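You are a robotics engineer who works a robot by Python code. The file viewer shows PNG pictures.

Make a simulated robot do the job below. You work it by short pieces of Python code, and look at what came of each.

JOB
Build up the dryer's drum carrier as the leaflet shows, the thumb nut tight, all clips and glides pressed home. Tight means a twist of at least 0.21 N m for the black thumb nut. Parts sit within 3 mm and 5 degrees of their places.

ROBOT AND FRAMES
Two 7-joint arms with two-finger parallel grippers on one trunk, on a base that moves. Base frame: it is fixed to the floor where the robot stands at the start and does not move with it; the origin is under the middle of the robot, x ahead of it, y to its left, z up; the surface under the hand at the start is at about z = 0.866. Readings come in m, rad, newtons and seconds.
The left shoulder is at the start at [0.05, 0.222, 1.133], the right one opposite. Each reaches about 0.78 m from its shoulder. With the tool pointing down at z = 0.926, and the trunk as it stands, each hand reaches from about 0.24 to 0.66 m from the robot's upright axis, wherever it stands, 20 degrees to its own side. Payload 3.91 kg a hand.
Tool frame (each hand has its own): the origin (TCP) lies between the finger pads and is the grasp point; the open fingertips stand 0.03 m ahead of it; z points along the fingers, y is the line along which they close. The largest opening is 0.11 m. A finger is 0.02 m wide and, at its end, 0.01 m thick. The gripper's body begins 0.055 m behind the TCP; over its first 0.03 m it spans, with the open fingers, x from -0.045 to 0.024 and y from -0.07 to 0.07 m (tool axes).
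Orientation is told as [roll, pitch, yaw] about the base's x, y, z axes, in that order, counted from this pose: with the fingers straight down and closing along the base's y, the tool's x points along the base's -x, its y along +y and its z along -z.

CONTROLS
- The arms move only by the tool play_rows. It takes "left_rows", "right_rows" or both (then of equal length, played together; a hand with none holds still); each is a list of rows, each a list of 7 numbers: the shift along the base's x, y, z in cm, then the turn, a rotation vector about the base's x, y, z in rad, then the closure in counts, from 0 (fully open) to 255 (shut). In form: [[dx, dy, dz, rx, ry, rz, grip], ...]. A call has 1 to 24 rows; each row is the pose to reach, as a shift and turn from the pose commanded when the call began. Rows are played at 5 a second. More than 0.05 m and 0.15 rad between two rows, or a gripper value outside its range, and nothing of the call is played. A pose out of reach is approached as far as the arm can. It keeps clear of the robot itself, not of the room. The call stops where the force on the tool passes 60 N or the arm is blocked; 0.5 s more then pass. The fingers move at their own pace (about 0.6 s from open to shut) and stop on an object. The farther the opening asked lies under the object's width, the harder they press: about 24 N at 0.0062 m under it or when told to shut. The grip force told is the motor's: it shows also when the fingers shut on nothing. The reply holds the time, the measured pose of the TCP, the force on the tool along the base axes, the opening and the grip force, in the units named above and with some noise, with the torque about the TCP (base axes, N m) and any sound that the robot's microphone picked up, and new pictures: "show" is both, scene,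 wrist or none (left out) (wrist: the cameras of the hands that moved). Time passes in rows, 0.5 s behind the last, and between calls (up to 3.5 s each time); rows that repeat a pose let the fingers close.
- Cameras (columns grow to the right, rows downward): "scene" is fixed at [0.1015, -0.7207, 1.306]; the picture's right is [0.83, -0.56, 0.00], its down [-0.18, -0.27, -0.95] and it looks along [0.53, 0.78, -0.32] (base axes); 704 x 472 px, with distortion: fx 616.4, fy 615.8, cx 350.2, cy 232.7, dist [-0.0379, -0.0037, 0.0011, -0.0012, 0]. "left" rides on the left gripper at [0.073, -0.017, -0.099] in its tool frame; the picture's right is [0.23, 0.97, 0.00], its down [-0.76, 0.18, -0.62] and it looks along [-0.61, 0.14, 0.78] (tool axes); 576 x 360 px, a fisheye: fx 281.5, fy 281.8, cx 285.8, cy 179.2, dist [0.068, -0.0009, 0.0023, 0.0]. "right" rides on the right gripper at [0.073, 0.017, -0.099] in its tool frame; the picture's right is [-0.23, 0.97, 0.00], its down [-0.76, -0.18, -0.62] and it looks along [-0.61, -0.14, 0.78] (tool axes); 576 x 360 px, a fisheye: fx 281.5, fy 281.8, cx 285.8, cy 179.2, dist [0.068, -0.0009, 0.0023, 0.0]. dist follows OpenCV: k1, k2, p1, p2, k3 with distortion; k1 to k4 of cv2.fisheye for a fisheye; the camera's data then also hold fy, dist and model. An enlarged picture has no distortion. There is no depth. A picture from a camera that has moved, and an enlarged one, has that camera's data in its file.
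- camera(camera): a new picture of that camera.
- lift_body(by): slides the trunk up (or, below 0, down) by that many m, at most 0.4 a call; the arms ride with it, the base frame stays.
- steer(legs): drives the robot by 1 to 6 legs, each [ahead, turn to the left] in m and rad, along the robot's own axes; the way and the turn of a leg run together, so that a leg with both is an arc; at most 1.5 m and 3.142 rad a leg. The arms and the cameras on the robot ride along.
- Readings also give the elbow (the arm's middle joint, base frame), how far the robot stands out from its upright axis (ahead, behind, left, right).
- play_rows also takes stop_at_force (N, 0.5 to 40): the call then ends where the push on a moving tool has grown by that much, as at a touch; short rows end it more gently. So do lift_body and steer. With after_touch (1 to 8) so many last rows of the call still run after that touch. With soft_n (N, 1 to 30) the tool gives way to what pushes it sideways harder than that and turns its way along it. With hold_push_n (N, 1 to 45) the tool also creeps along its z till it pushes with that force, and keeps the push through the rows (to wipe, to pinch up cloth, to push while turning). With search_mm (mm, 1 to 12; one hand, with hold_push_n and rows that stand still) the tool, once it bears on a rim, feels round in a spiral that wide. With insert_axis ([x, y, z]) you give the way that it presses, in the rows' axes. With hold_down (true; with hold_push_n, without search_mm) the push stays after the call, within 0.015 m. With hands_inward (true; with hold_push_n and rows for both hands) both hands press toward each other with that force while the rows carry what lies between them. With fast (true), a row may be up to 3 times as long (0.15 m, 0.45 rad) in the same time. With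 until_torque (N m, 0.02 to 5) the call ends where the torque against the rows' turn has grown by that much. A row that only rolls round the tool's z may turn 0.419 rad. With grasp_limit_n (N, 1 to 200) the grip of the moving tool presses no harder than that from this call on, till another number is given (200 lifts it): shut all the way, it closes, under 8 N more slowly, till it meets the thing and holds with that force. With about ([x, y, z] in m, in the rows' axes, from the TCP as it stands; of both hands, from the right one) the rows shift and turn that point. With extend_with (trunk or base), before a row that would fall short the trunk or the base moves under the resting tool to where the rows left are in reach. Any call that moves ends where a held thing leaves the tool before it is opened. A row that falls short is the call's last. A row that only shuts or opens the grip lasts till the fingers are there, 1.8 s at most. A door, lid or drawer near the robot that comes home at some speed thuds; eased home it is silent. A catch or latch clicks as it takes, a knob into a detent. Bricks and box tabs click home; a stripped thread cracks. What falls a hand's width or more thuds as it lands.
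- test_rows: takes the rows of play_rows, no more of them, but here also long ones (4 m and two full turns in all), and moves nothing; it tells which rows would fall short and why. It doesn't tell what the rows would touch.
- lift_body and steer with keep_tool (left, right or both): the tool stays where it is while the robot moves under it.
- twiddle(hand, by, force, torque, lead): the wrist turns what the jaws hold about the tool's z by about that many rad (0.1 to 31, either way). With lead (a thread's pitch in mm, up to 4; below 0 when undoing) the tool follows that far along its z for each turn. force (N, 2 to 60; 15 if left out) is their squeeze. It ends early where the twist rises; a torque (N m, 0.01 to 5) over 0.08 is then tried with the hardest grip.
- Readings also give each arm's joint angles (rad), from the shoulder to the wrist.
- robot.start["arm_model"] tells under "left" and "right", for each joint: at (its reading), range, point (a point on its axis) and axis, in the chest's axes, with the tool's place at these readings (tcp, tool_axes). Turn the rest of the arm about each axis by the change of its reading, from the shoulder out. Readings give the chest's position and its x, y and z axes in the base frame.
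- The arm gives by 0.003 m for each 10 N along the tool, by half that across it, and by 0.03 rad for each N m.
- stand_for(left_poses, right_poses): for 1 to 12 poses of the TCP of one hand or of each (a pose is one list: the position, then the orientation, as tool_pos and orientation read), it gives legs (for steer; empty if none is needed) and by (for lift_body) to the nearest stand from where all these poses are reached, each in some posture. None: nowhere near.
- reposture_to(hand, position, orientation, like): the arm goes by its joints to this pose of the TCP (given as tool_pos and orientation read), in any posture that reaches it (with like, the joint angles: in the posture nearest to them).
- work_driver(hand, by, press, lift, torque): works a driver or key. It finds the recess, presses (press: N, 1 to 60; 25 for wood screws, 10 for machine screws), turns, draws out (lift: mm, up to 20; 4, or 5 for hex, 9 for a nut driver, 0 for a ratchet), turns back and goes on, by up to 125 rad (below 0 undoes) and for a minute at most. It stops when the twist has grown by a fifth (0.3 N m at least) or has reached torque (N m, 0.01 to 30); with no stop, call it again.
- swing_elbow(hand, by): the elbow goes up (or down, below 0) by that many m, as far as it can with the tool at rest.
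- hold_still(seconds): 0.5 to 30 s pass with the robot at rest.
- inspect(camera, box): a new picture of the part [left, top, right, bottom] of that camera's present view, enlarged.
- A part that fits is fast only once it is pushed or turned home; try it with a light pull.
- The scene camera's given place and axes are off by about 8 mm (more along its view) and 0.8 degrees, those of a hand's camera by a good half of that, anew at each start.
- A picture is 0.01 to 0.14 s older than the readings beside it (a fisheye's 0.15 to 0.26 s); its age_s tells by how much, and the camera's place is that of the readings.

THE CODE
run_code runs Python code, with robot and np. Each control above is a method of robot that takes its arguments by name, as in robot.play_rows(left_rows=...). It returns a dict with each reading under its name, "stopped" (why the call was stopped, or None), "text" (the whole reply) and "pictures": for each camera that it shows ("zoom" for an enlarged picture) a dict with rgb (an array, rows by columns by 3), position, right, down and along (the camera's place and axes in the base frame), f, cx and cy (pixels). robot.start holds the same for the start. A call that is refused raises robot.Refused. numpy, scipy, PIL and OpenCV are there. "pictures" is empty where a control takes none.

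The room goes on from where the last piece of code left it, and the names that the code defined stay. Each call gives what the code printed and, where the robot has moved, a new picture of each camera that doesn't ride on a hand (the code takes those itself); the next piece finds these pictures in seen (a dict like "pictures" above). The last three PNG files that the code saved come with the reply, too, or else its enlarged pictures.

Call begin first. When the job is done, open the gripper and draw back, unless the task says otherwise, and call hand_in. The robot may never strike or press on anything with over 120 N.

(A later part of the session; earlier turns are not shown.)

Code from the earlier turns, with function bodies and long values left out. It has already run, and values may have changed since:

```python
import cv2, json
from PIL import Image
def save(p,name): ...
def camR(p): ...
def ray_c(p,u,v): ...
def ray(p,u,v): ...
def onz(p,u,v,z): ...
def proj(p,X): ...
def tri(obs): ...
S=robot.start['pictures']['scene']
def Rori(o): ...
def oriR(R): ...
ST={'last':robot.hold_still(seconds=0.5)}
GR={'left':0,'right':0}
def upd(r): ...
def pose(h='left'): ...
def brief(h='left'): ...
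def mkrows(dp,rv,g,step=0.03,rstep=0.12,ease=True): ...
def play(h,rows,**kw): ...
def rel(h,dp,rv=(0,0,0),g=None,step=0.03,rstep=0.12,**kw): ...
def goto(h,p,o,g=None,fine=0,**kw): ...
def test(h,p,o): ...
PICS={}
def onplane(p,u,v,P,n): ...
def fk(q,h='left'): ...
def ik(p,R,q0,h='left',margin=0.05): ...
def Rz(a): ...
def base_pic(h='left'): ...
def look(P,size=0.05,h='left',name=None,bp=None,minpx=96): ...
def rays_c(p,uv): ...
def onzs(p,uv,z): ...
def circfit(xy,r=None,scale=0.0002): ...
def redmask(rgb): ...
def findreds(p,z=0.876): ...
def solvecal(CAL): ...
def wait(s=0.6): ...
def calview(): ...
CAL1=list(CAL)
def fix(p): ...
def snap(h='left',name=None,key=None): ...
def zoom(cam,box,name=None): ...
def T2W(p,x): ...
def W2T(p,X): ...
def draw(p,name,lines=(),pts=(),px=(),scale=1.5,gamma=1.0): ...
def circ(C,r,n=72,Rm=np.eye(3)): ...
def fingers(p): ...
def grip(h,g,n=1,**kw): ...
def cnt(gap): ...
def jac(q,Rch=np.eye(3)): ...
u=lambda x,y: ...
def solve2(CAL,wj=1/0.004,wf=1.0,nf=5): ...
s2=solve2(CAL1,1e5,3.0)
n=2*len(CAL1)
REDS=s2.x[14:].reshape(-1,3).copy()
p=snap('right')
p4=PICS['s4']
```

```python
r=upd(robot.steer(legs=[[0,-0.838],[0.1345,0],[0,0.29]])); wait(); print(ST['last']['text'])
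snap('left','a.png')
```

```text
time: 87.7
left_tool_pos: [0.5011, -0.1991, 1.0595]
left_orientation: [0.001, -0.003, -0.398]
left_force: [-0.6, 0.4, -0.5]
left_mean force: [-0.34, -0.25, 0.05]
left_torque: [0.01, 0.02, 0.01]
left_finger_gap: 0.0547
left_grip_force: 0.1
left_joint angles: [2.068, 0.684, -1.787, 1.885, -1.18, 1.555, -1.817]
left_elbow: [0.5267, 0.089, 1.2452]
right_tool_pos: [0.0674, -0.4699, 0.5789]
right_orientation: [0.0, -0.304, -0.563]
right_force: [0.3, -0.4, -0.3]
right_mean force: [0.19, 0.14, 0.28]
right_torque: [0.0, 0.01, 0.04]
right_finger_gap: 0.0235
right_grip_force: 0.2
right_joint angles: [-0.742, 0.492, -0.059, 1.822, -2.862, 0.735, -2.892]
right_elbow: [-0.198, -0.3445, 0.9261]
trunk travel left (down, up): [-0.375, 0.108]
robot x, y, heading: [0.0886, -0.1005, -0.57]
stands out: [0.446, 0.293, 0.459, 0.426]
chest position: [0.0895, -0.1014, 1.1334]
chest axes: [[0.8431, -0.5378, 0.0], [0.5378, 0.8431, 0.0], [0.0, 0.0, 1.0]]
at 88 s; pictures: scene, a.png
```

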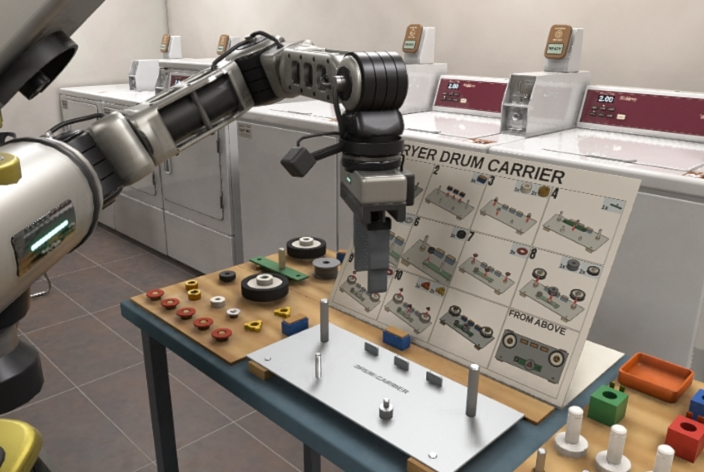

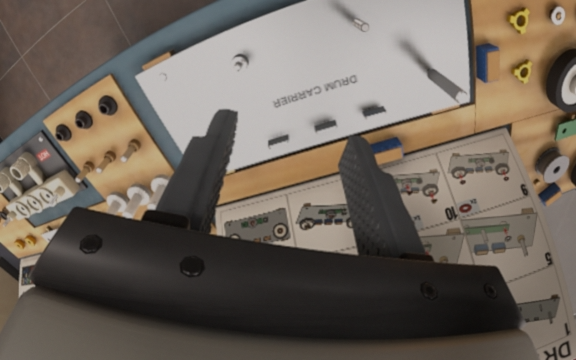

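```python
PSI=0.175
def view(P,o,key,g=None):
    goto('left',P,o,g=g); wait(0.7); return snap('left',None,key)
bp=view([0.49,-0.18,1.02],[0,0,PSI],'p0',g=0); brief(); save(bp,'a.png')
PICS['p0z']=look([0.53,-0.18,0.88],0.22,bp=bp,name='b.png')
bp=view([0.50,-0.20,1.02],[0,0,PSI+1.57],'p1'); brief(); save(bp,'c.png')
PICS['p1z']=look([0.53,-0.14,0.88],0.22,bp=bp)
```

```text
left pos [0.4897, -0.1801, 1.0182] ori [-0.005, -0.001, 0.172] F [-0.1, -0.4, -0.1] gap 0.1096 gf 0.1 stop None
left pos [0.4997, -0.1991, 1.022] ori [0.004, 0.003, 1.752] F [0.2, 0.3, -0.2] gap 0.1096 gf 0.2 stop None
at 94 s; pictures: scene, a.png, b.png, c.png
```

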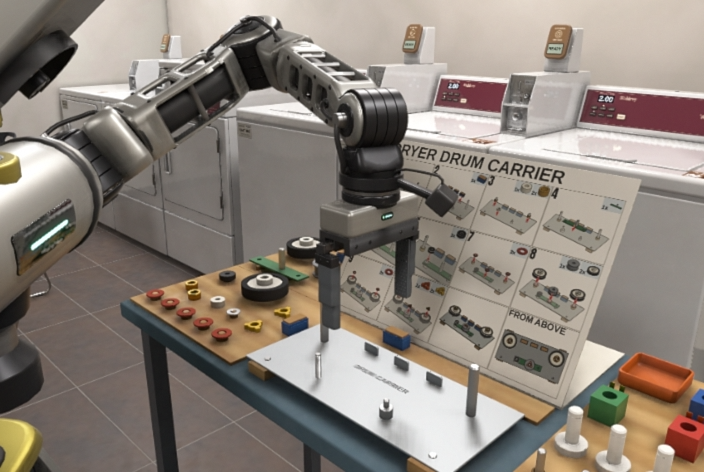

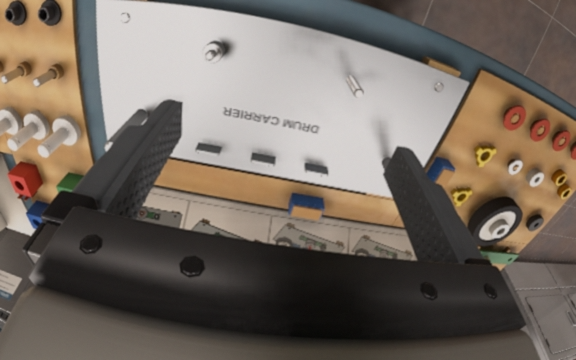

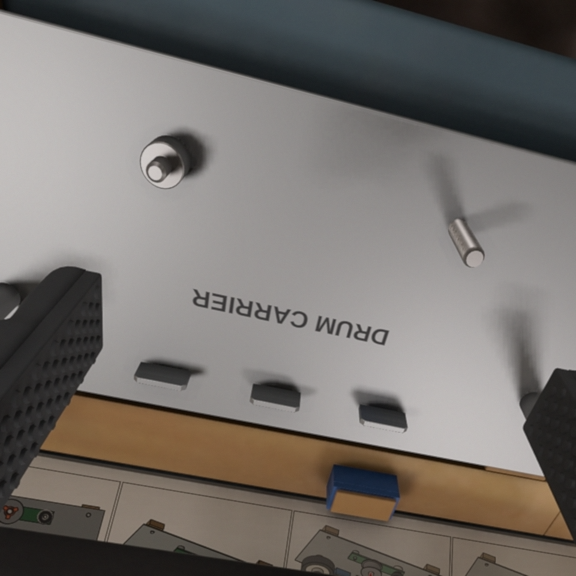

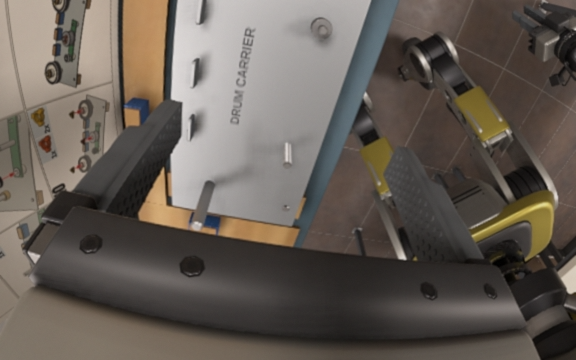

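```python
a,b=PICS['p0'],PICS['p1']
F={}
for n,ua,ub in [('pin',(209,52),(321,27)),('stud',(358,92),(288,165)),('tab2',(263,160),(194,73)),('tab1',(316,171),(190,128))]:
    F[n],e=tri([ray(a,*ua),ray(b,*ub)]); print(n,F[n],e)
F['tab3']=2*F['tab2']-F['tab1']
F['shL'],e=tri([ray(S,324,301),ray(b,198,220)]); print(F['shL'],e)
print('glide2',onz(a,307,213,0.888),'glide1',onz(a,443,172,0.888))
def montage(ims,name,cols=2):
    h=max(i.shape[0] for i in ims); w=max(i.shape[1] for i in ims); rows=(len(ims)+cols-1)//cols
    M=np.zeros((h*rows,w*cols,3),np.uint8)
    for k,i in enumerate(ims): M[(k//cols)*h:(k//cols)*h+i.shape[0],(k%cols)*w:(k%cols)*w+i.shape[1]]=i
    Image.fromarray(M).save(name)
V={}
bp=view([0.525,-0.215,0.99],[0,0,PSI+1.57],'p2'); brief()
V['a']=[look(F[n],0.05,bp=bp) for n in ['tab1','tab2','stud','shL']]
montage([z['rgb'] for z in V['a']],'a.png')
bp=view([0.515,-0.115,0.99],[0,0,PSI],'p3'); brief()
V['b']=[look(F[n],0.05,bp=bp) for n in ['tab1','tab2','stud','shL']]
montage([z['rgb'] for z in V['b']],'b.png'); save(bp,'c.png')
```

```text
pin [ 0.4932 -0.249   0.8856] [np.float64(0.0018242153384820535), np.float64(0.0018242097813950342)]
stud [ 0.4715 -0.132   0.9072] [np.float64(0.00044192028908341714), np.float64(0.0004429442541660967)]
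tab2 [ 0.5761 -0.1729  0.8824] [np.float64(0.0002349812912920691), np.float64(0.00023684146906231308)]
tab1 [ 0.5669 -0.1194  0.8832] [np.float64(0.00023282391166116564), np.float64(0.0002362840308044172)]
[ 0.5303 -0.0301  0.9188] [np.float64(0.006831400023343107), np.float64(0.006831767204125419)]
glide2 [ 0.6203 -0.1042  0.888 ] glide1 [0.5102 0.0072 0.888 ]
left pos [0.5247, -0.2158, 0.9875] ori [0.004, 0.003, 1.741] F [-0.7, -0.1, 0.1] gap 0.1096 gf 0.1 stop None
left pos [0.5155, -0.1155, 0.9905] ori [-0.006, -0.008, 0.18] F [0.2, 0.2, -1.0] gap 0.1096 gf 0.1 stop None
at 99 s; pictures: scene, a.png, b.png, c.png
```

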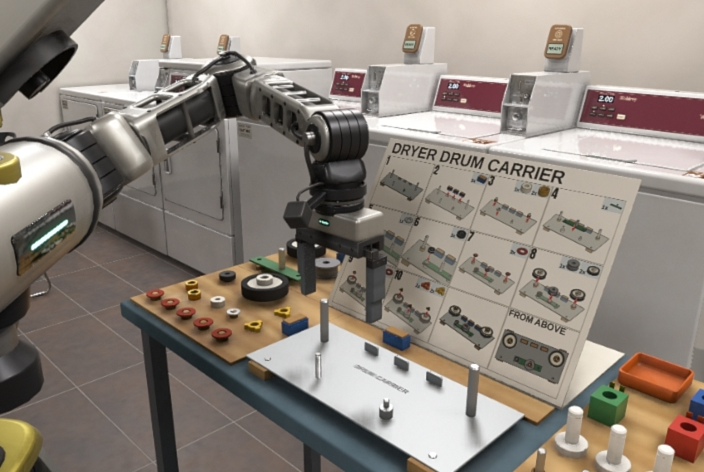

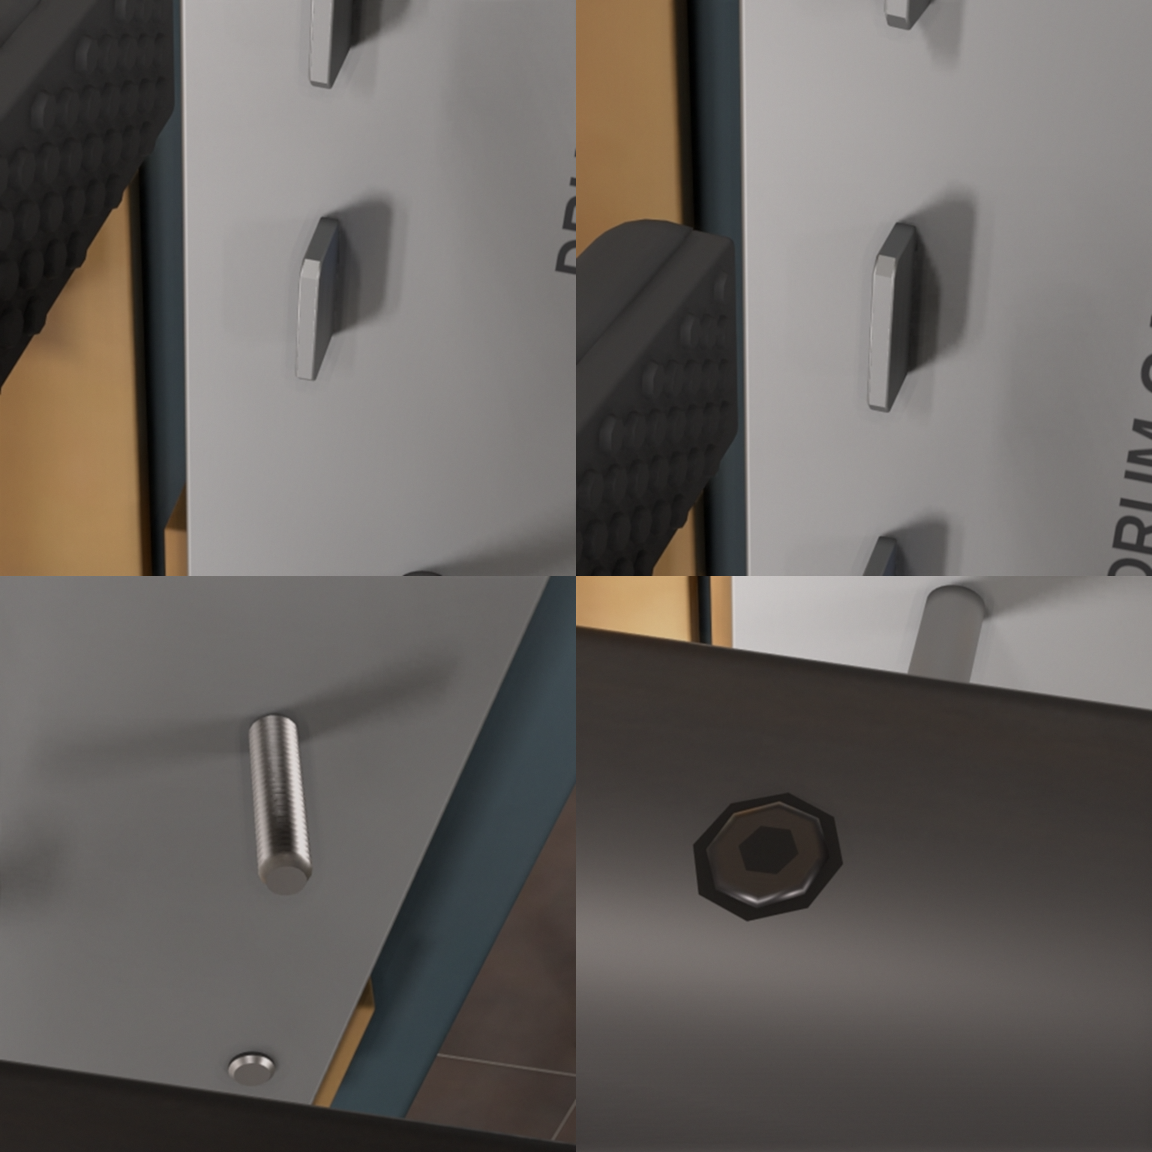

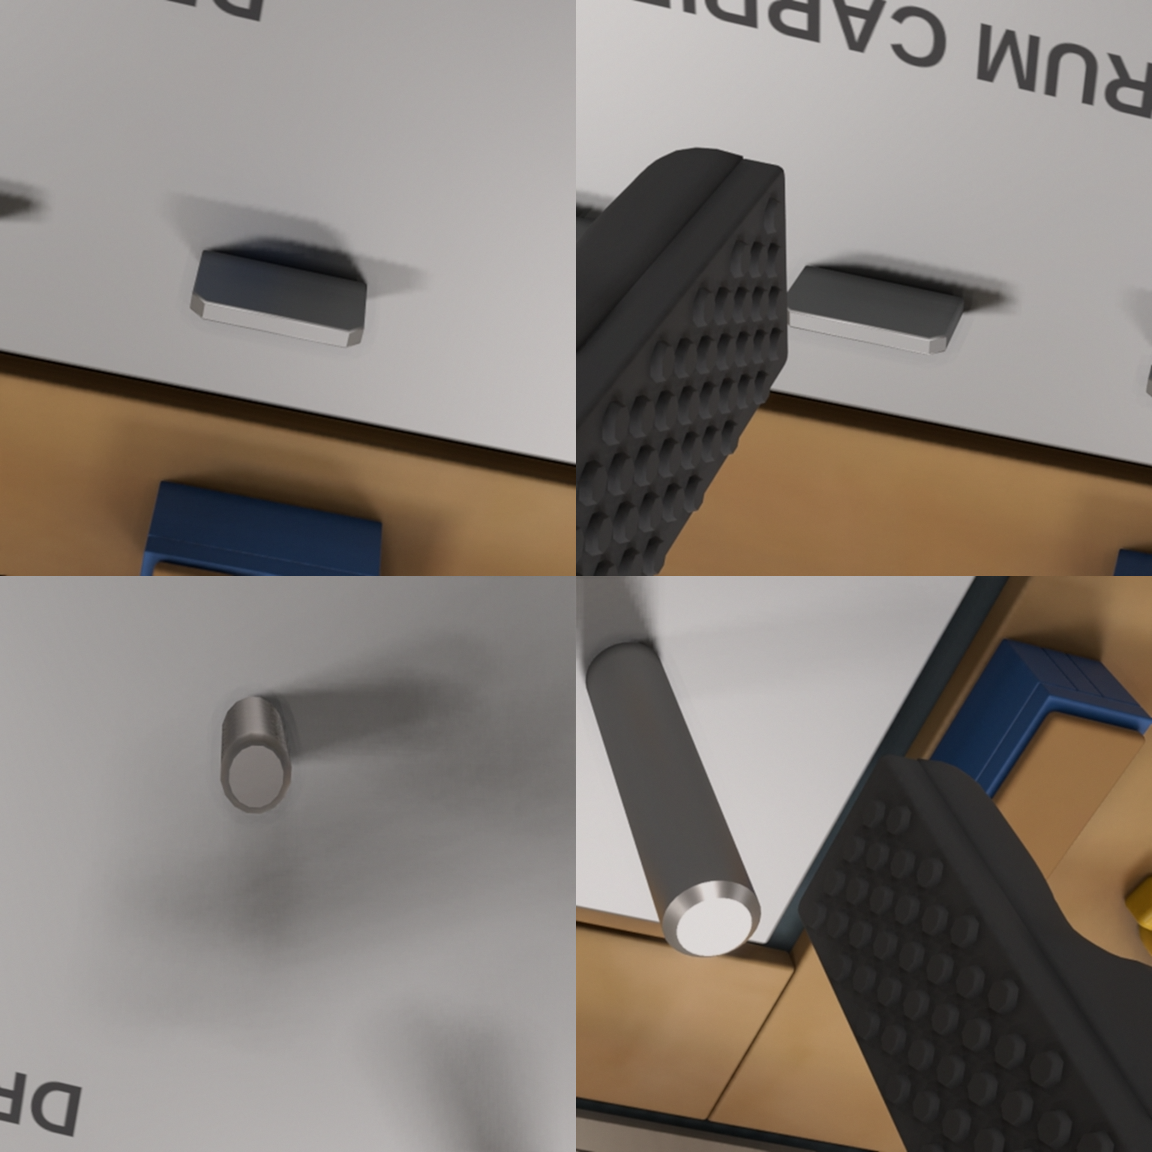

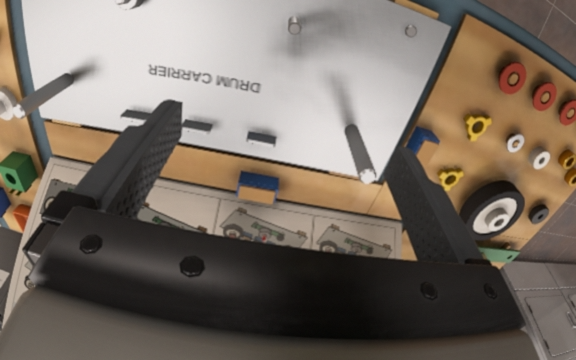

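```python
def T(*obs):
    X,e=tri([ray(p,*uv) for p,uv in obs]); return X,np.round(e,5)
A,B=V['a'],V['b']
print('tab1',T((A[0],(308,328)),(B[0],(275.5,323.5))))
print('tab1 base -y near',T((A[0],(338,220)),(B[0],(204,251))))
print('tab1 base +y near',T((A[0],(331,336)),(B[0],(367,284))))
print('stud',T((A[2],(286,300)),(B[2],(256,201))))
print('tab2',onz(A[1],305,339,0.8835))
bp=view([0.535,-0.265,0.99],[0,0,PSI],'p4'); brief()
F['shR']=onz(PICS['p3'],17,112,0.93); print(F['shR'])
V['c']=[look(P,0.05,bp=bp) for P in [F['tab3'],F['tab2'],F['pin'],[0.575,-0.305,0.93]]]
montage([z['rgb'] for z in V['c']],'a.png')
bp=view([0.55,-0.33,1.0],[0,0,PSI+1.3],'p5'); brief()
V['d']=[look(P,0.05,bp=bp) for P in [F['tab3'],F['tab2'],F['pin'],[0.575,-0.305,0.93]]]
montage([z['rgb'] for z in V['d']],'b.png'); save(bp,'c.png')
```

```text
tab1 (array([ 0.5647, -0.1221,  0.895 ]), array([0.0003, 0.0003]))
tab1 base -y near (array([ 0.5657, -0.1334,  0.8815]), array([0.0004, 0.0004]))
tab1 base +y near (array([ 0.5615, -0.1106,  0.8816]), array([0.0003, 0.0003]))
stud (array([ 0.4734, -0.1346,  0.9151]), array([0.0005, 0.0005]))
tab2 [ 0.5752 -0.1685  0.8835]
left pos [0.5346, -0.266, 0.9909] ori [0.002, 0.001, 0.17] F [0.0, 0.8, 0.5] gap 0.1096 gf 0.1 stop None
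[ 0.5859 -0.3125  0.93  ]
left pos [0.5505, -0.3288, 0.9991] ori [0.001, -0.004, 1.473] F [0.6, 0.1, 0.2] gap 0.1096 gf 0.0 stop None
at 105 s; pictures: scene, a.png, b.png, c.png
```

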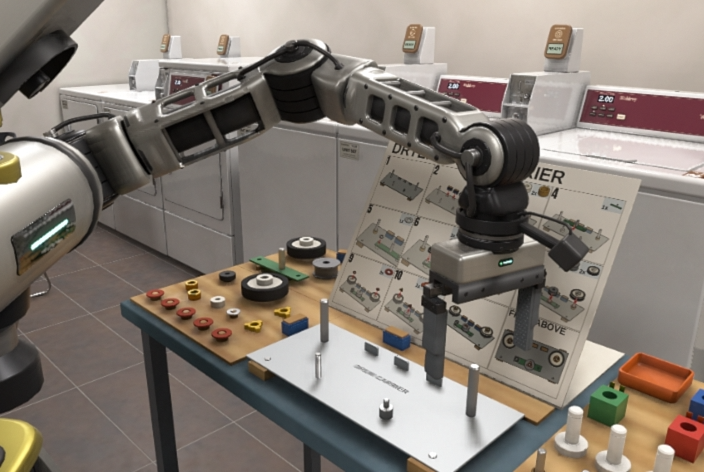

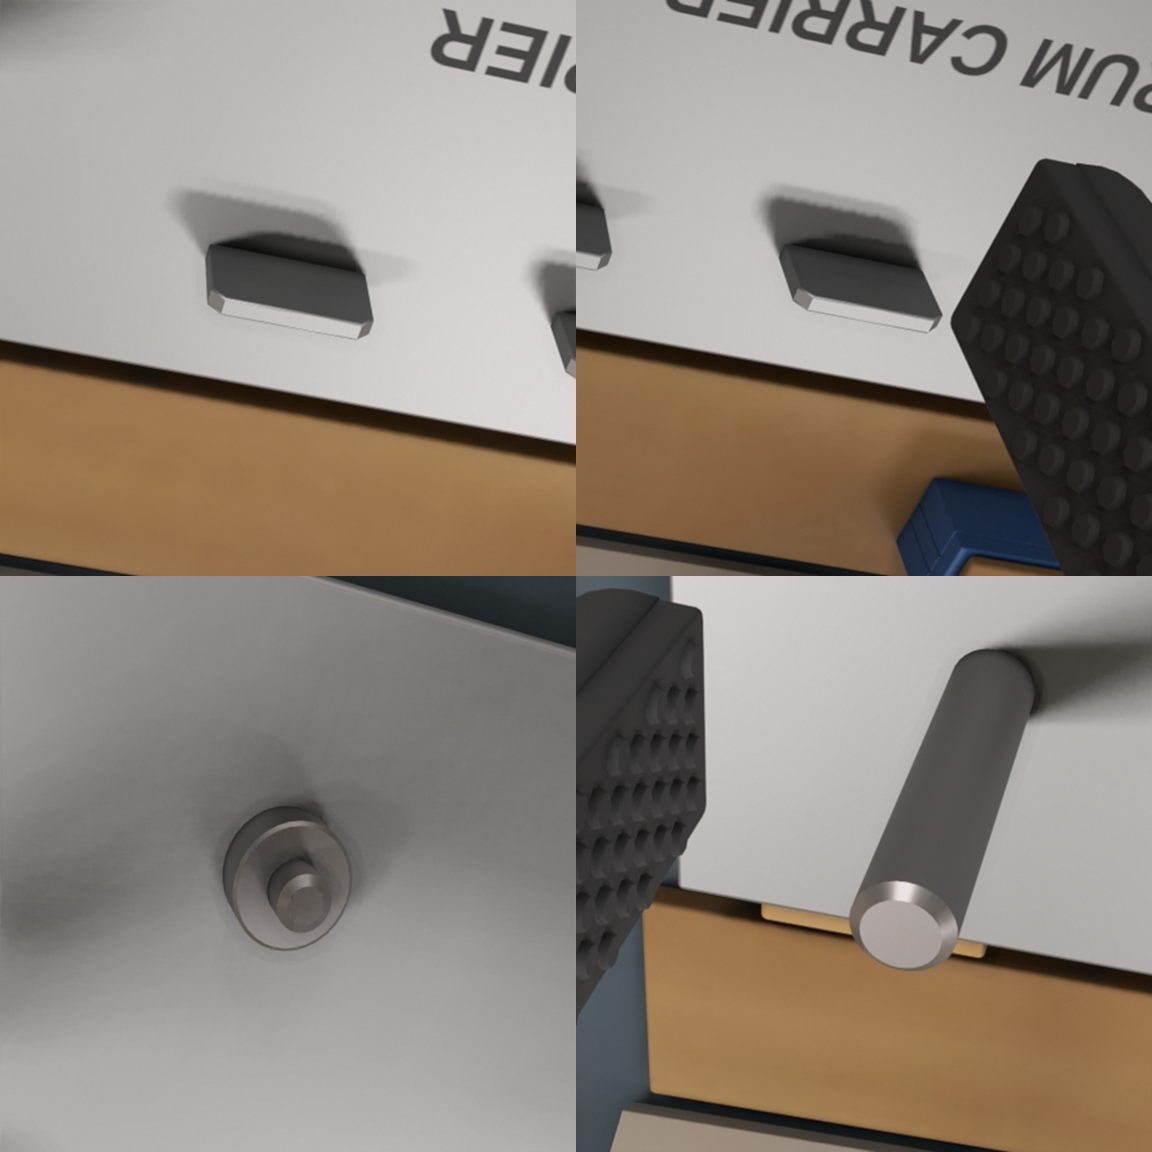

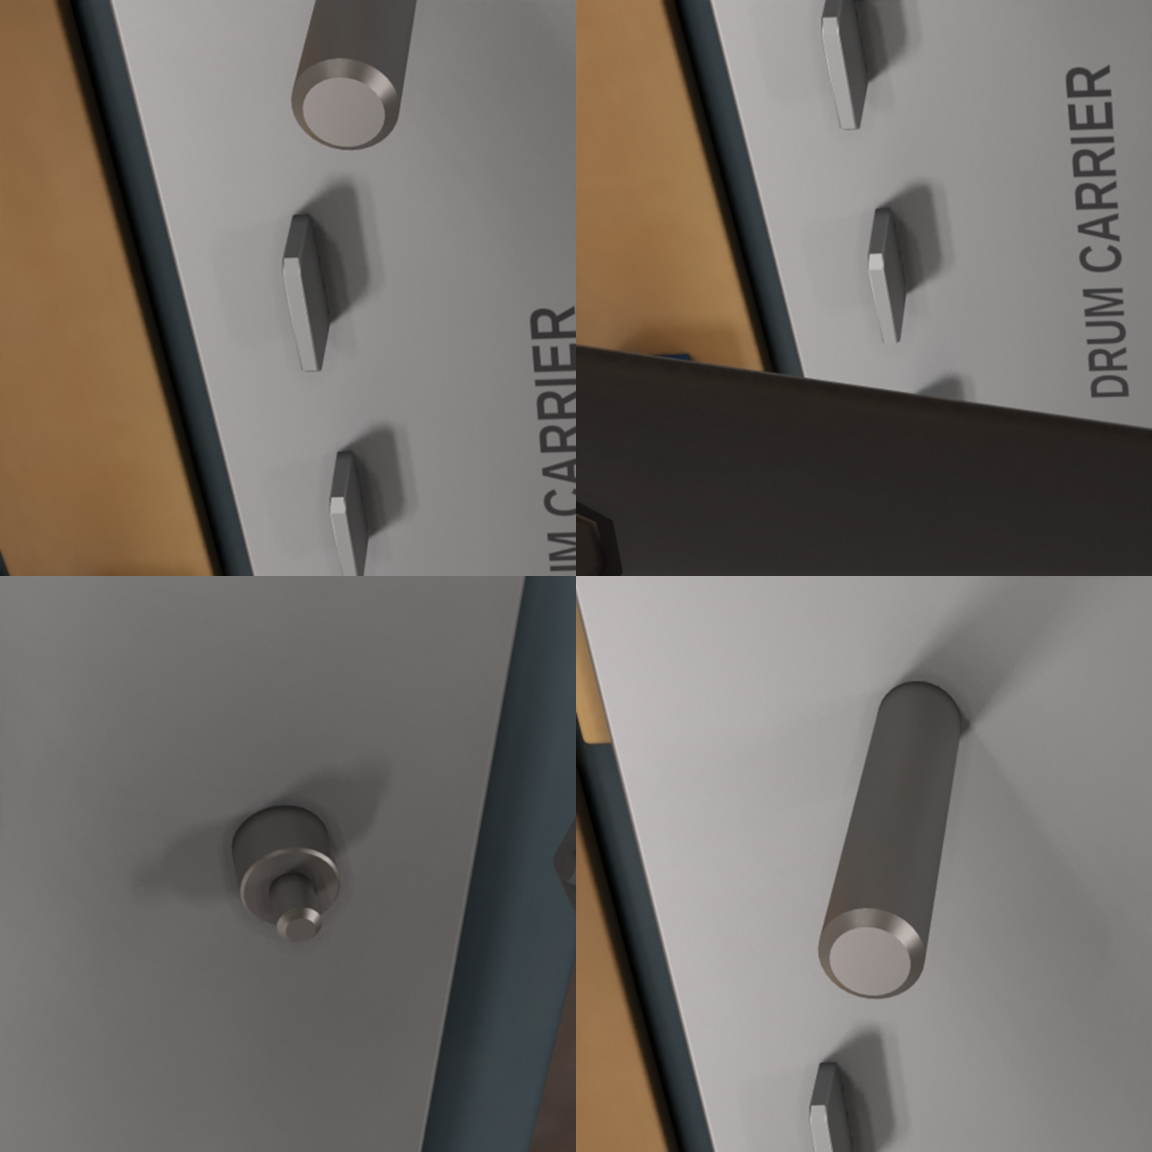

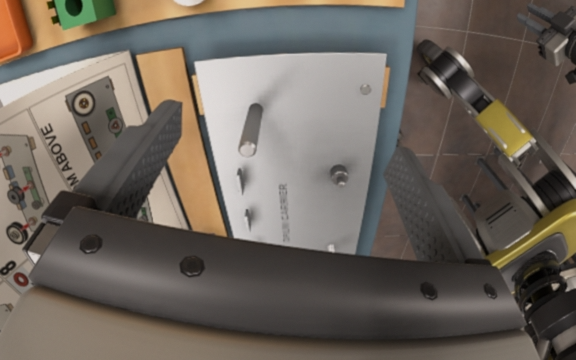

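```python
C,D=V['c'],V['d']
F['tab3'],e=T((C[0],(291,318)),(D[0],(302,323))); print('tab3',F['tab3'],e)
F['tab2'],e=T((C[1],(872-576,311)),(D[1],(885-576,305))); print('tab2',F['tab2'],e)
print('tab2 A/C',T((C[1],(872-576,311)),(A[1],(305,339))))
F['tab1'],e=T((A[0],(308,328)),(B[0],(275.5,323.5)))
F['pin'],e=T((C[2],(305,908-576)),(D[2],(301,930-576))); print('pin',F['pin'],e)
print('pin shoulder',T((C[2],(292,888-576)),(D[2],(291,891-576))))
F['shR'],e=T((C[3],(901-576,934-576)),(D[3],(870-576,961-576))); print('shR',F['shR'],e)
F['stud'],e=T((A[2],(286,300)),(B[2],(256,201)))
F['shL']=onz(B[3],138,351,F['shR'][2]); print('shL',F['shL'], np.linalg.norm(F['shL']-F['shR']),np.arctan2(*(F['shR']-F['shL'])[[0,1]]*[1,-1]))
print('stud-pin',np.linalg.norm((F['stud']-F['pin'])[:2]),np.arctan2(*(F['pin']-F['stud'])[[0,1]]*[1,-1]))
print('tabs',np.linalg.norm((F['tab1']-F['tab3'])[:2])/2,np.arctan2(*(F['tab3']-F['tab1'])[[0,1]]*[1,-1]))
print('shaft top dia',np.linalg.norm(onz(D[3],829-576,958-576,F['shR'][2])-onz(D[3],910-576,964-576,F['shR'][2])),np.linalg.norm(onz(D[3],818-576,948-576,F['shR'][2]-.0015)-onz(D[3],924-576,958-576,F['shR'][2]-.0015)))
print('stud dia',np.linalg.norm(onz(B[2],220,197,0.914)-onz(B[2],291,197,0.914)),'tab len',np.linalg.norm(onz(B[0],204,251,0.8815)-onz(B[0],367,284,0.8815)),'thick',np.linalg.norm(onz(B[0],203,301,0.895)-onz(B[0],203,317,0.895)))
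G2=np.array([0.62,-0.104,0.885]); G1=np.array([0.51,0.007,0.885]); G3=np.array([0.758,0.218,0.885])
bp=view([0.575,-0.10,1.0],[0,0,PSI],'g2a'); z1=look(G2,0.06,bp=bp)
bp=view([0.53,-0.03,1.0],[0,0,-0.7],'g2b'); z2=look(G2,0.06,bp=bp); 
bp=view([0.50,0.01,1.0],[0,0,PSI],'g1a'); z3=look(G1,0.06,bp=bp); 
bp=view([0.50,-0.01,1.0],[0,0,PSI+1.57],'g1b'); z4=look(G1,0.06,bp=bp); brief()
V['g']=[z1,z2,z3,z4]; montage([z['rgb'] for z in V['g']],'a.png'); save(PICS['g2a'],'b.png')
```

```text
tab3 [ 0.5831 -0.2264  0.8908] [0.0004 0.0004]
tab2 [ 0.5735 -0.1726  0.8901] [0.0005 0.0005]
tab2 A/C (array([ 0.5749, -0.171 ,  0.8882]), array([0.0001, 0.0001]))
pin [ 0.4913 -0.2471  0.9   ] [0.0003 0.0003]
pin shoulder (array([ 0.4911, -0.2471,  0.89  ]), array([0.0001, 0.0001]))
shR [ 0.5743 -0.3004  0.9405] [0. 0.]
shL [ 0.5338 -0.055   0.9405] 0.24875462294243378 0.1634501234667685
stud-pin 0.11385226103109136 0.1579023654942929
tabs 0.05299067291653179 0.17468695830884634
shaft top dia 0.00903467446100355 0.01190185991683418
stud dia 0.00766559408305424 tab len 0.023221148104758605 thick 0.0024704808155239484
left pos [0.4993, -0.0089, 0.9996] ori [0.001, -0.001, 1.746] F [1.0, -0.6, -0.8] gap 0.1096 gf 0.0 stop None
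at 117 s; pictures: scene, a.png, b.png
```

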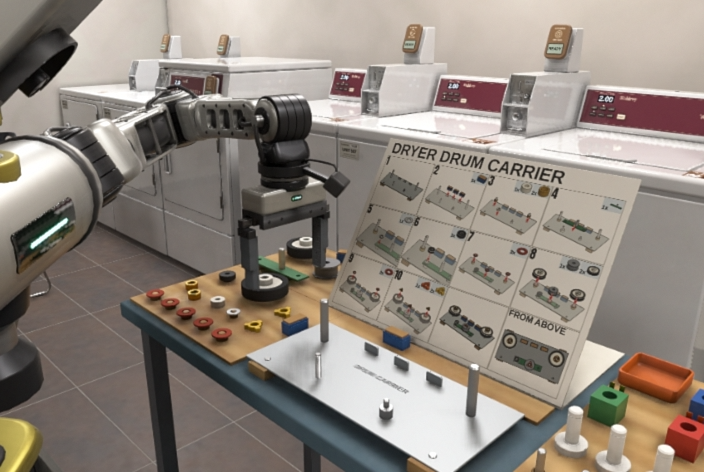

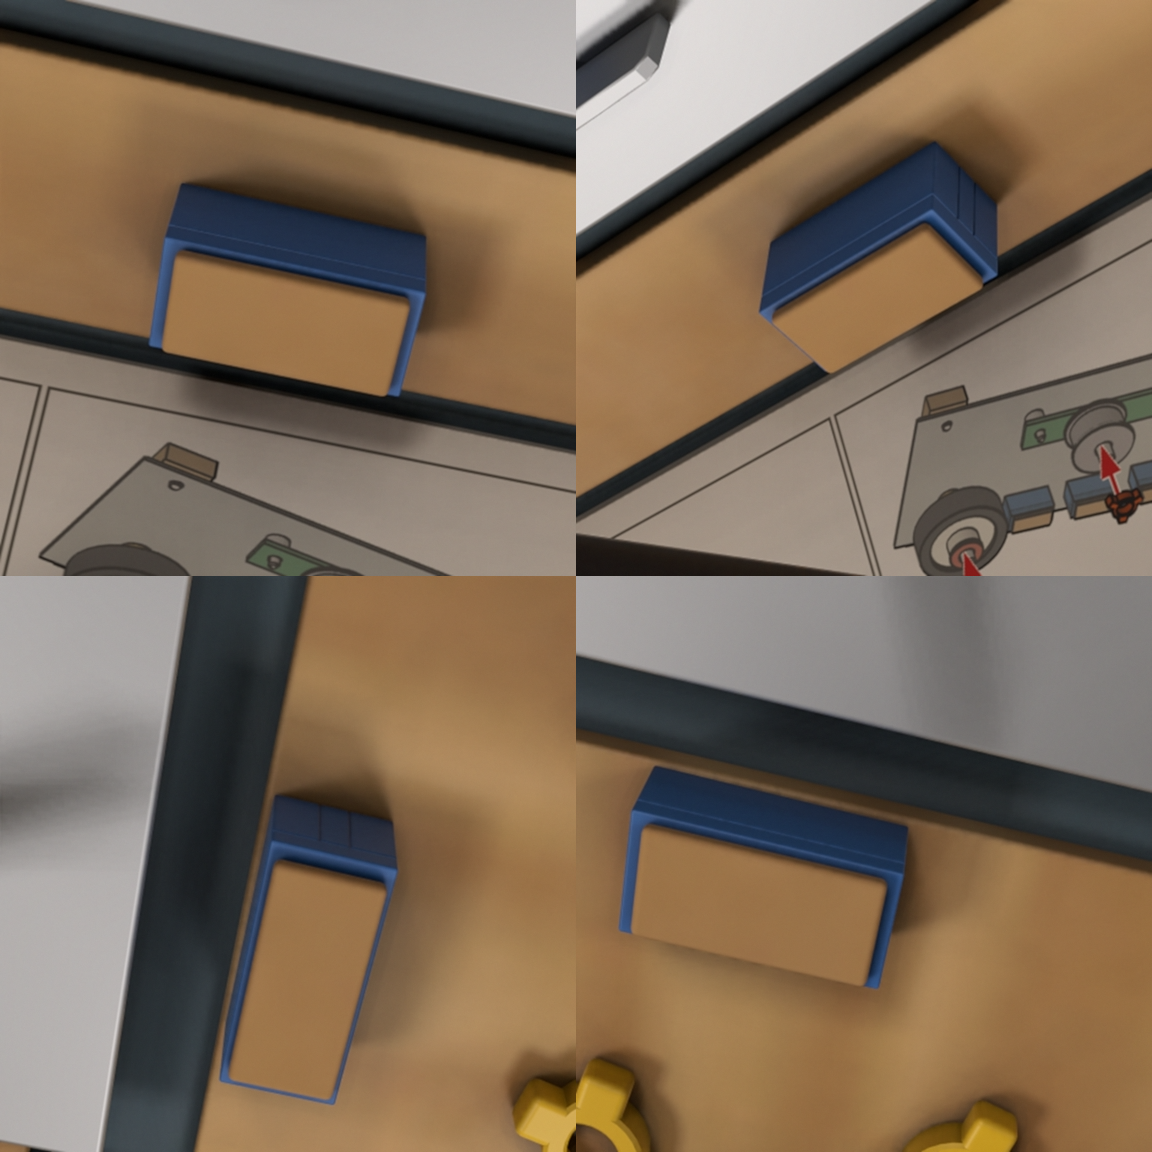

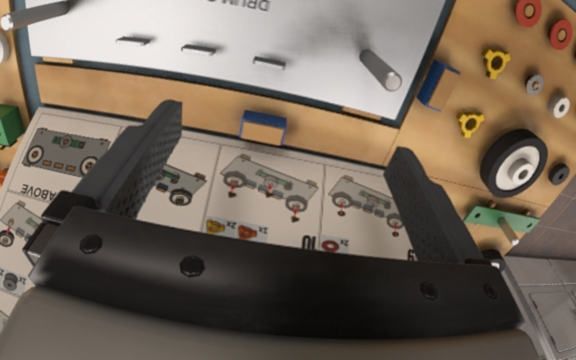

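```python
def meanF(h='left',s=0.6):
    r=wait(s); return np.array(r[h+'_mean force'])
def touch(dist,force=3,step=0.0006,d=(0,0,-1),h='left',**kw):
    d=np.array(d,float); left=dist
    while left>1e-6:
        n=int(min(24,np.ceil(left/step-1e-9))); L=min(left,n*step)
        r=play(h,[[*(d*L*100*(i+1)/n),0,0,0,GR[h]] for i in range(n)],stop_at_force=force,**kw); left-=L
        if r['stopped']: return r
    return r
def probe(xy,ztop,yaw=PSI,over=0.008):
    p,_=pose(); zz=ztop+0.03
    goto('left',[p[0],p[1],max(p[2],1.0)],oriR(pose()[1]))
    goto('left',[*xy,1.0],[0,0,yaw]); goto('left',[*xy,zz+over],[0,0,yaw],fine=1)
    F0=meanF(); r=touch(over+0.008,3); Fm=meanF()-F0; p,_=pose()
    print(r['stopped'],'|',p,'tip z',round(p[2]-0.03,4),'F',Fm); return p[2]-0.03
grip('left',250)
probe([0.50,-0.18],0.880); print(ST['last']['text'])
rel('left',[0,0,0.02])
probe(F['tab2'][:2],0.893); rel('left',[0,0,0.02])
probe(F['shL'][:2],0.9405); rel('left',[0,0,0.02])
probe([0.575,0.085],0.868); rel('left',[0,0,0.05])
```

```text
stopped in row 20 (left hand): the force on the tool changed by as much as was asked; the commanded pose now lies on the row's line, as far along as the tool got | [ 0.4981 -0.1785  0.9077] tip z 0.8777 F [ 0.13 -0.07  0.22]
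time: 129.1
left_tool_pos: [0.4981, -0.1785, 0.9077]
left_orientation: [0.002, -0.001, 0.179]
left_force: [0.3, 0.1, 0.4]
left_mean force: [-0.06, 0.04, 0.27]
left_torque: [-0.01, -0.02, 0.0]
left_finger_gap: 0.002
left_grip_force: 0.0
left_joint angles: [1.775, 0.75, -1.937, 2.023, -1.532, 1.306, -1.154]
left_elbow: [0.5437, 0.0951, 1.1737]
right_tool_pos: [0.0674, -0.4698, 0.579]
right_orientation: [0.0, -0.305, -0.566]
right_force: [0.1, 0.6, 0.6]
right_mean force: [-0.04, -0.12, 0.35]
right_torque: [0.03, 0.0, 0.0]
right_finger_gap: 0.0235
right_grip_force: 0.1
right_joint angles: [-0.74, 0.492, -0.061, 1.819, -2.862, 0.733, -2.892]
right_elbow: [-0.2015, -0.3457, 0.9251]
trunk travel left (down, up): [-0.376, 0.107]
robot x, y, heading: [0.0886, -0.1005, -0.57]
stands out: [0.442, 0.293, 0.479, 0.425]
chest position: [0.0899, -0.1011, 1.1335]
chest axes: [[0.8431, -0.5377, 0.0], [0.5377, 0.8431, 0.0], [0.0, 0.0, 1.0]]
stopped in row 20 (left hand): the force on the tool changed by as much as was asked; the commanded pose now lies on the row's line, as far along as the tool got | [ 0.5738 -0.1719  0.9217] tip z 0.8917 F [0.31 0.23 0.45]
stopped in row 16 (left hand): the force on the tool changed by as much as was asked; the commanded pose now lies on the row's line, as far along as the tool got | [ 0.5336 -0.0524  0.9725] tip z 0.9425 F [ 0.13  0.09 -0.1 ]
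stopped in row 22 (left hand): the force on the tool changed by as much as was asked; the commanded pose now lies on the row's line, as far along as the tool got | [0.5734 0.0856 0.8966] tip z 0.8666 F [-0.72 -0.27 -0.2 ]
at 159 s; pictures: scene
```

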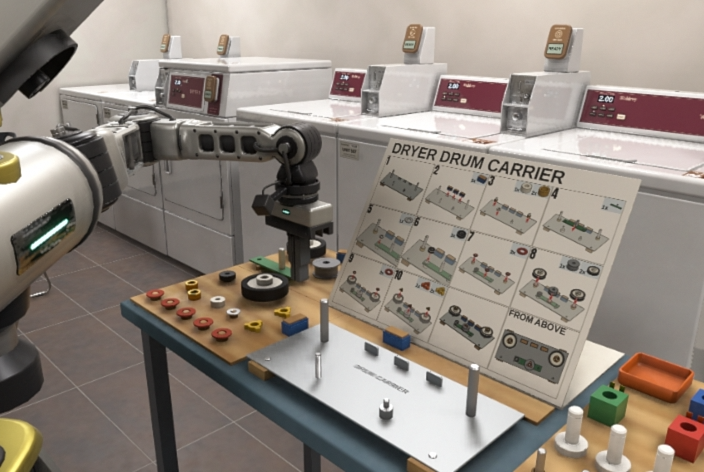

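```python
ZB,ZP,ZT,ZS=0.8664,0.8777,0.8917,0.9422
goto('left',[0.575,0.085,1.01],[0,0,PSI])
tgt=np.array([0.50,-0.18,1.01]); goto('left',tgt,[0,0,PSI])
def log(tag,t):
    r=ST['last']; print(tag,((np.array(r['left_tool_pos'])-t)*1000).round(1),r['left_orientation'],r['chest position'],r['left_joint angles'])
log('arr',tgt); wait(); log('wait',tgt)
tgt=np.array([0.50,-0.18,0.95]); goto('left',tgt,[0,0,PSI]); log('down',tgt); wait(); log('wait',tgt)
for i in range(3):
    goto('left',tgt,[0,0,PSI]); log('fine',tgt)
for i in range(5):
    rel('left',[0,0,-0.003],step=0.0006); tgt=tgt-[0,0,0.003]; log('slow',tgt)
for i in range(3):
    rel('left',[0,0,0.003],step=0.0006); tgt=tgt+[0,0,0.003]; log('up',tgt)
for d in [(0.0005,0,0)]*4+[(-0.0005,0,0)]*4+[(0,0.0005,0)]*4+[(0,-0.0005,0)]*4:
    rel('left',d); tgt=tgt+d; log(str(d),tgt)
```

```text
arr [-0.2 -4.  -0.2] [0.004, 0.001, 0.174] [0.0878, -0.1002, 1.1366] [1.824, 0.77, -1.651, 1.984, -1.365, 1.59, -1.189]
wait [ 0.1 -3.5  0.3] [0.0, -0.007, 0.174] [0.0878, -0.1004, 1.1366] [1.826, 0.773, -1.651, 1.99, -1.368, 1.59, -1.189]
down [ 0.2  0.  -0.6] [0.006, -0.001, 0.175] [0.0877, -0.1004, 1.1366] [1.705, 0.784, -1.717, 2.018, -1.504, 1.491, -1.176]
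wait [ 0.4  0.  -0.7] [0.006, -0.001, 0.175] [0.0878, -0.1004, 1.1366] [1.705, 0.785, -1.717, 2.018, -1.504, 1.489, -1.176]
fine [1.  1.6 0.2] [0.0, 0.007, 0.174] [0.0902, -0.1017, 1.1313] [1.745, 0.789, -1.747, 2.019, -1.477, 1.47, -1.185]
fine [-2.2  1.2  0.8] [-0.008, -0.001, 0.174] [0.0902, -0.1016, 1.1314] [1.745, 0.789, -1.747, 2.03, -1.485, 1.464, -1.175]
fine [ 1.4 -1.7 -1.5] [0.007, 0.001, 0.175] [0.0903, -0.1017, 1.1314] [1.742, 0.775, -1.749, 2.011, -1.482, 1.473, -1.182]
slow [ 0.5 -0.3 -0.6] [0.007, 0.001, 0.175] [0.0902, -0.1017, 1.1314] [1.738, 0.777, -1.751, 2.011, -1.487, 1.47, -1.182]
slow [ 0.4 -0.5 -0.1] [0.007, 0.001, 0.175] [0.0902, -0.1017, 1.1314] [1.731, 0.777, -1.754, 2.011, -1.494, 1.464, -1.182]
slow [ 1.8 -1.   1.1] [0.007, 0.001, 0.175] [0.0902, -0.1017, 1.1314] [1.726, 0.777, -1.758, 2.011, -1.499, 1.461, -1.18]
slow [-0.2  0.5  1.5] [0.007, 0.001, 0.175] [0.0902, -0.1016, 1.1314] [1.721, 0.777, -1.759, 2.014, -1.508, 1.456, -1.178]
slow [ 0.4 -1.6  0.7] [0.007, 0.001, 0.175] [0.0902, -0.1017, 1.1314] [1.714, 0.773, -1.763, 2.009, -1.513, 1.45, -1.176]
up [2.3 1.2 2. ] [0.006, 0.001, 0.174] [0.0902, -0.1017, 1.1314] [1.719, 0.778, -1.758, 2.011, -1.508, 1.457, -1.18]
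up [ 1.2 -1.2 -1. ] [0.006, 0.001, 0.174] [0.0902, -0.1017, 1.1314] [1.723, 0.775, -1.754, 2.011, -1.503, 1.461, -1.178]
up [ 1.4 -1.3 -0.4] [0.006, 0.001, 0.174] [0.0902, -0.1016, 1.1314] [1.728, 0.777, -1.751, 2.011, -1.496, 1.466, -1.18]
(0.0005, 0, 0) [ 0.9 -1.3 -0.3] [0.006, 0.001, 0.174] [0.0902, -0.1017, 1.1314] [1.728, 0.777, -1.751, 2.011, -1.496, 1.466, -1.18]
(0.0005, 0, 0) [ 0.4  0.9 -0.1] [0.006, 0.001, 0.174] [0.0902, -0.1016, 1.1314] [1.728, 0.78, -1.751, 2.011, -1.496, 1.466, -1.182]
(0.0005, 0, 0) [2.2 0.3 0.3] [0.006, 0.001, 0.174] [0.0902, -0.1017, 1.1314] [1.728, 0.778, -1.751, 2.007, -1.496, 1.466, -1.185]
(0.0005, 0, 0) [1.7 0.3 0.2] [0.006, 0.0, 0.176] [0.0902, -0.1017, 1.1314] [1.728, 0.778, -1.751, 2.007, -1.496, 1.468, -1.185]
(-0.0005, 0, 0) [2.1 0.3 0.2] [0.006, 0.0, 0.176] [0.0902, -0.1017, 1.1314] [1.728, 0.778, -1.751, 2.007, -1.496, 1.468, -1.185]
(-0.0005, 0, 0) [0.4 0.3 0.4] [0.005, 0.002, 0.175] [0.0902, -0.1016, 1.1314] [1.728, 0.78, -1.751, 2.012, -1.497, 1.466, -1.182]
(-0.0005, 0, 0) [0.8 0.7 1.5] [0.005, 0.002, 0.175] [0.0902, -0.1017, 1.1314] [1.73, 0.777, -1.749, 2.011, -1.494, 1.468, -1.18]
(-0.0005, 0, 0) [1.4 0.7 1.6] [0.005, 0.002, 0.175] [0.0902, -0.1016, 1.1314] [1.73, 0.777, -1.749, 2.011, -1.494, 1.468, -1.18]
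(0, 0.0005, 0) [ 0.4 -1.1  0.6] [0.005, 0.002, 0.175] [0.0902, -0.1016, 1.1314] [1.73, 0.778, -1.749, 2.014, -1.494, 1.47, -1.178]
(0, 0.0005, 0) [2.2 0.1 0.9] [0.005, 0.002, 0.175] [0.0902, -0.1016, 1.1314] [1.73, 0.782, -1.749, 2.016, -1.494, 1.47, -1.18]
(0, 0.0005, 0) [ 2.1 -0.4  0.8] [0.005, 0.002, 0.175] [0.0902, -0.1017, 1.1314] [1.73, 0.782, -1.749, 2.016, -1.494, 1.47, -1.18]
(0, 0.0005, 0) [ 1.6 -0.6  0.6] [0.005, 0.002, 0.175] [0.0902, -0.1015, 1.1314] [1.73, 0.787, -1.749, 2.021, -1.496, 1.47, -1.18]
(0, -0.0005, 0) [ 1.4 -0.9  0.9] [0.006, 0.001, 0.174] [0.0902, -0.1018, 1.1314] [1.73, 0.782, -1.749, 2.016, -1.494, 1.47, -1.18]
(0, -0.0005, 0) [ 1.3 -0.3  0.8] [0.005, 0.0, 0.175] [0.0902, -0.1016, 1.1314] [1.73, 0.782, -1.749, 2.016, -1.494, 1.47, -1.18]
(0, -0.0005, 0) [ 0.5  1.5 -0.3] [0.007, 0.0, 0.175] [0.0902, -0.1017, 1.1314] [1.726, 0.782, -1.749, 2.016, -1.497, 1.468, -1.18]
(0, -0.0005, 0) [ 0.8 -0.7 -0.7] [0.007, 0.0, 0.174] [0.0902, -0.1017, 1.1314] [1.726, 0.778, -1.749, 2.016, -1.497, 1.468, -1.178]
at 183 s; pictures: scene
```

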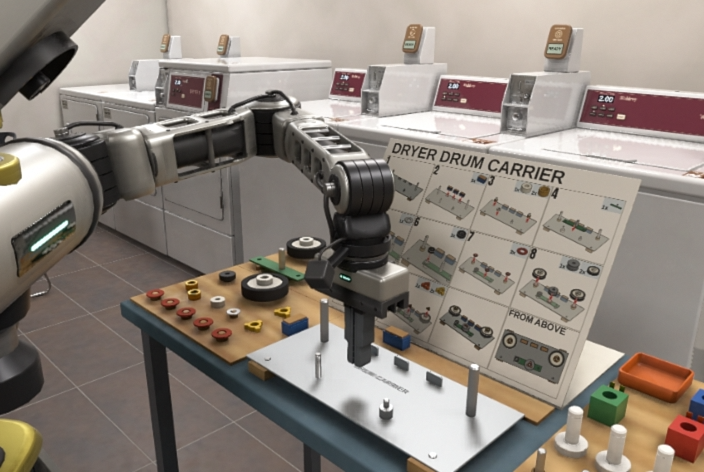

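```python
goto('left',[0.515,-0.195,0.935],[0,0,PSI],g=100); wait()
bp=snap(); Pt=np.array([0.53,-0.195,ZP]); uv=proj(bp,Pt)[0]; box=[uv[0]-48,uv[1]-48,uv[0]+48,uv[1]+48]
z0=zoom('left',box,'a.png')
sift=cv2.SIFT_create()
def gray(p): return cv2.cvtColor(p['rgb'],cv2.COLOR_RGB2GRAY)
def shift(z0,z1):
    g0=gray(z0).astype(np.float32); g1=gray(z1).astype(np.float32); c=proj(z0,Pt)[0].astype(int)
    t=g0[c[1]-90:c[1]+90,c[0]-120:c[0]+120]; m=cv2.matchTemplate(g1,t,cv2.TM_CCOEFF_NORMED); _,v,_,(x,y)=cv2.minMaxLoc(m)
    sx=0.5*(m[y,x-1]-m[y,x+1])/(m[y,x-1]-2*m[y,x]+m[y,x+1]); sy=0.5*(m[y-1,x]-m[y+1,x])/(m[y-1,x]-2*m[y,x]+m[y+1,x])
    u=np.array([x+sx+120,y+sy+90]); return (onz(z0,*c,ZP)-onz(z0,*u,ZP))[:2],(onz(z0,*c,ZP)-onz(z1,*u,ZP))[:2],v
p0,_=pose(); cum=np.zeros(3)
for d in [(0.0005,0,0)]*5+[(-0.0005,0,0)]*5+[(0,0.0005,0)]*5+[(0,-0.0005,0)]*5:
    rel('left',d); wait(0.5); cum+=d; z1=zoom('left',box); a,b,v=shift(z0,z1)
    print('cmd',(cum*1000).round(1),'seen',(a*1000).round(2),'read',((pose()[0]-p0)*1000).round(1),'err if read',(b*1000).round(2),ST['last']['left_orientation'],round(v,2))
```

```text
cmd [0.5 0.  0. ] seen [0.01 0.05] read [0.1 0.1 0. ] err if read [-0.08 -0.06] [0.004, -0.003, 0.176] 1.0
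cmd [1. 0. 0.] seen [ 0.88 -0.45] read [-0.1 -1.  -0.1] err if read [-0.42 -0.35] [0.004, -0.003, 0.176] 1.0
cmd [1.5 0.  0. ] seen [ 0.79 -0.5 ] read [-0.1 -1.  -0.1] err if read [-0.58 -0.3 ] [0.004, -0.003, 0.176] 0.99
cmd [2. 0. 0.] seen [ 1.65 -1.02] read [ 1.1 -0.8  0.5] err if read [-1.31  0.02] [0.004, -0.003, 0.176] 0.99
cmd [2.5 0.  0. ] seen [ 1.58 -1.06] read [ 1.1 -0.9  0.5] err if read [-1.45 -0.05] [0.004, -0.003, 0.176] 1.0
cmd [2. 0. 0.] seen [ 1.61 -1.04] read [ 1.1 -0.9  0.5] err if read [-1.42 -0.03] [0.004, -0.003, 0.176] 1.0
cmd [1.5 0.  0. ] seen [ 0.84 -0.47] read [ 0.1 -1.1  0.9] err if read [-0.1   0.08] [0.004, -0.003, 0.176] 1.0
cmd [1. 0. 0.] seen [-0.46 -0.71] read [-1.1 -0.9  2. ] err if read [-0.78 -0.28] [0.004, -0.003, 0.176] 1.0
cmd [0.5 0.  0. ] seen [-0.47 -0.73] read [-1.2 -0.9  2. ] err if read [-0.79 -0.31] [0.004, -0.003, 0.176] 1.0
cmd [0. 0. 0.] seen [-0.65 -0.69] read [-1.8 -0.3  0.9] err if read [0.1  1.08] [0.004, -0.003, 0.176] 1.0
cmd [0.  0.5 0. ] seen [-1.94 -0.22] read [-2.3  0.7  0.6] err if read [-0.25  0.25] [0.004, -0.003, 0.176] 0.99
cmd [0. 1. 0.] seen [-1.31  0.64] read [-2.   0.6  0.2] err if read [-1.52  0.57] [0.004, -0.003, 0.176] 1.0
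cmd [0.  1.5 0. ] seen [-1.29  0.63] read [-2.   0.5  0.2] err if read [-1.48  0.55] [0.004, -0.003, 0.176] 1.0
cmd [0. 2. 0.] seen [-1.42  1.24] read [-1.1  0.7 -0.6] err if read [-1.17 -0.11] [0.004, -0.003, 0.176] 1.0
cmd [0.  2.5 0. ] seen [-1.31  1.24] read [-1.   0.7 -0.6] err if read [-1.16 -0.13] [0.004, -0.003, 0.176] 1.0
cmd [0. 2. 0.] seen [-1.34  1.22] read [-1.1  0.7 -0.6] err if read [-1.09 -0.13] [0.004, -0.003, 0.176] 0.99
cmd [0.  1.5 0. ] seen [-1.91  0.4 ] read [-2.7 -0.5 -0.8] err if read [0.33 0.39] [0.004, -0.003, 0.176] 0.99
cmd [0. 1. 0.] seen [-1.91  0.41] read [-2.7 -0.5 -0.8] err if read [0.33 0.32] [0.004, -0.003, 0.176] 0.99
cmd [0.  0.5 0. ] seen [-1.51 -0.92] read [-3.8 -0.2 -1.2] err if read [-1.65  0.95] [0.004, -0.003, 0.176] 0.99
cmd [0. 0. 0.] seen [-1.62 -0.95] read [-3.8 -0.2 -1.2] err if read [-1.79  0.94] [0.004, -0.003, 0.176] 0.99
at 203 s; pictures: scene, a.png
```

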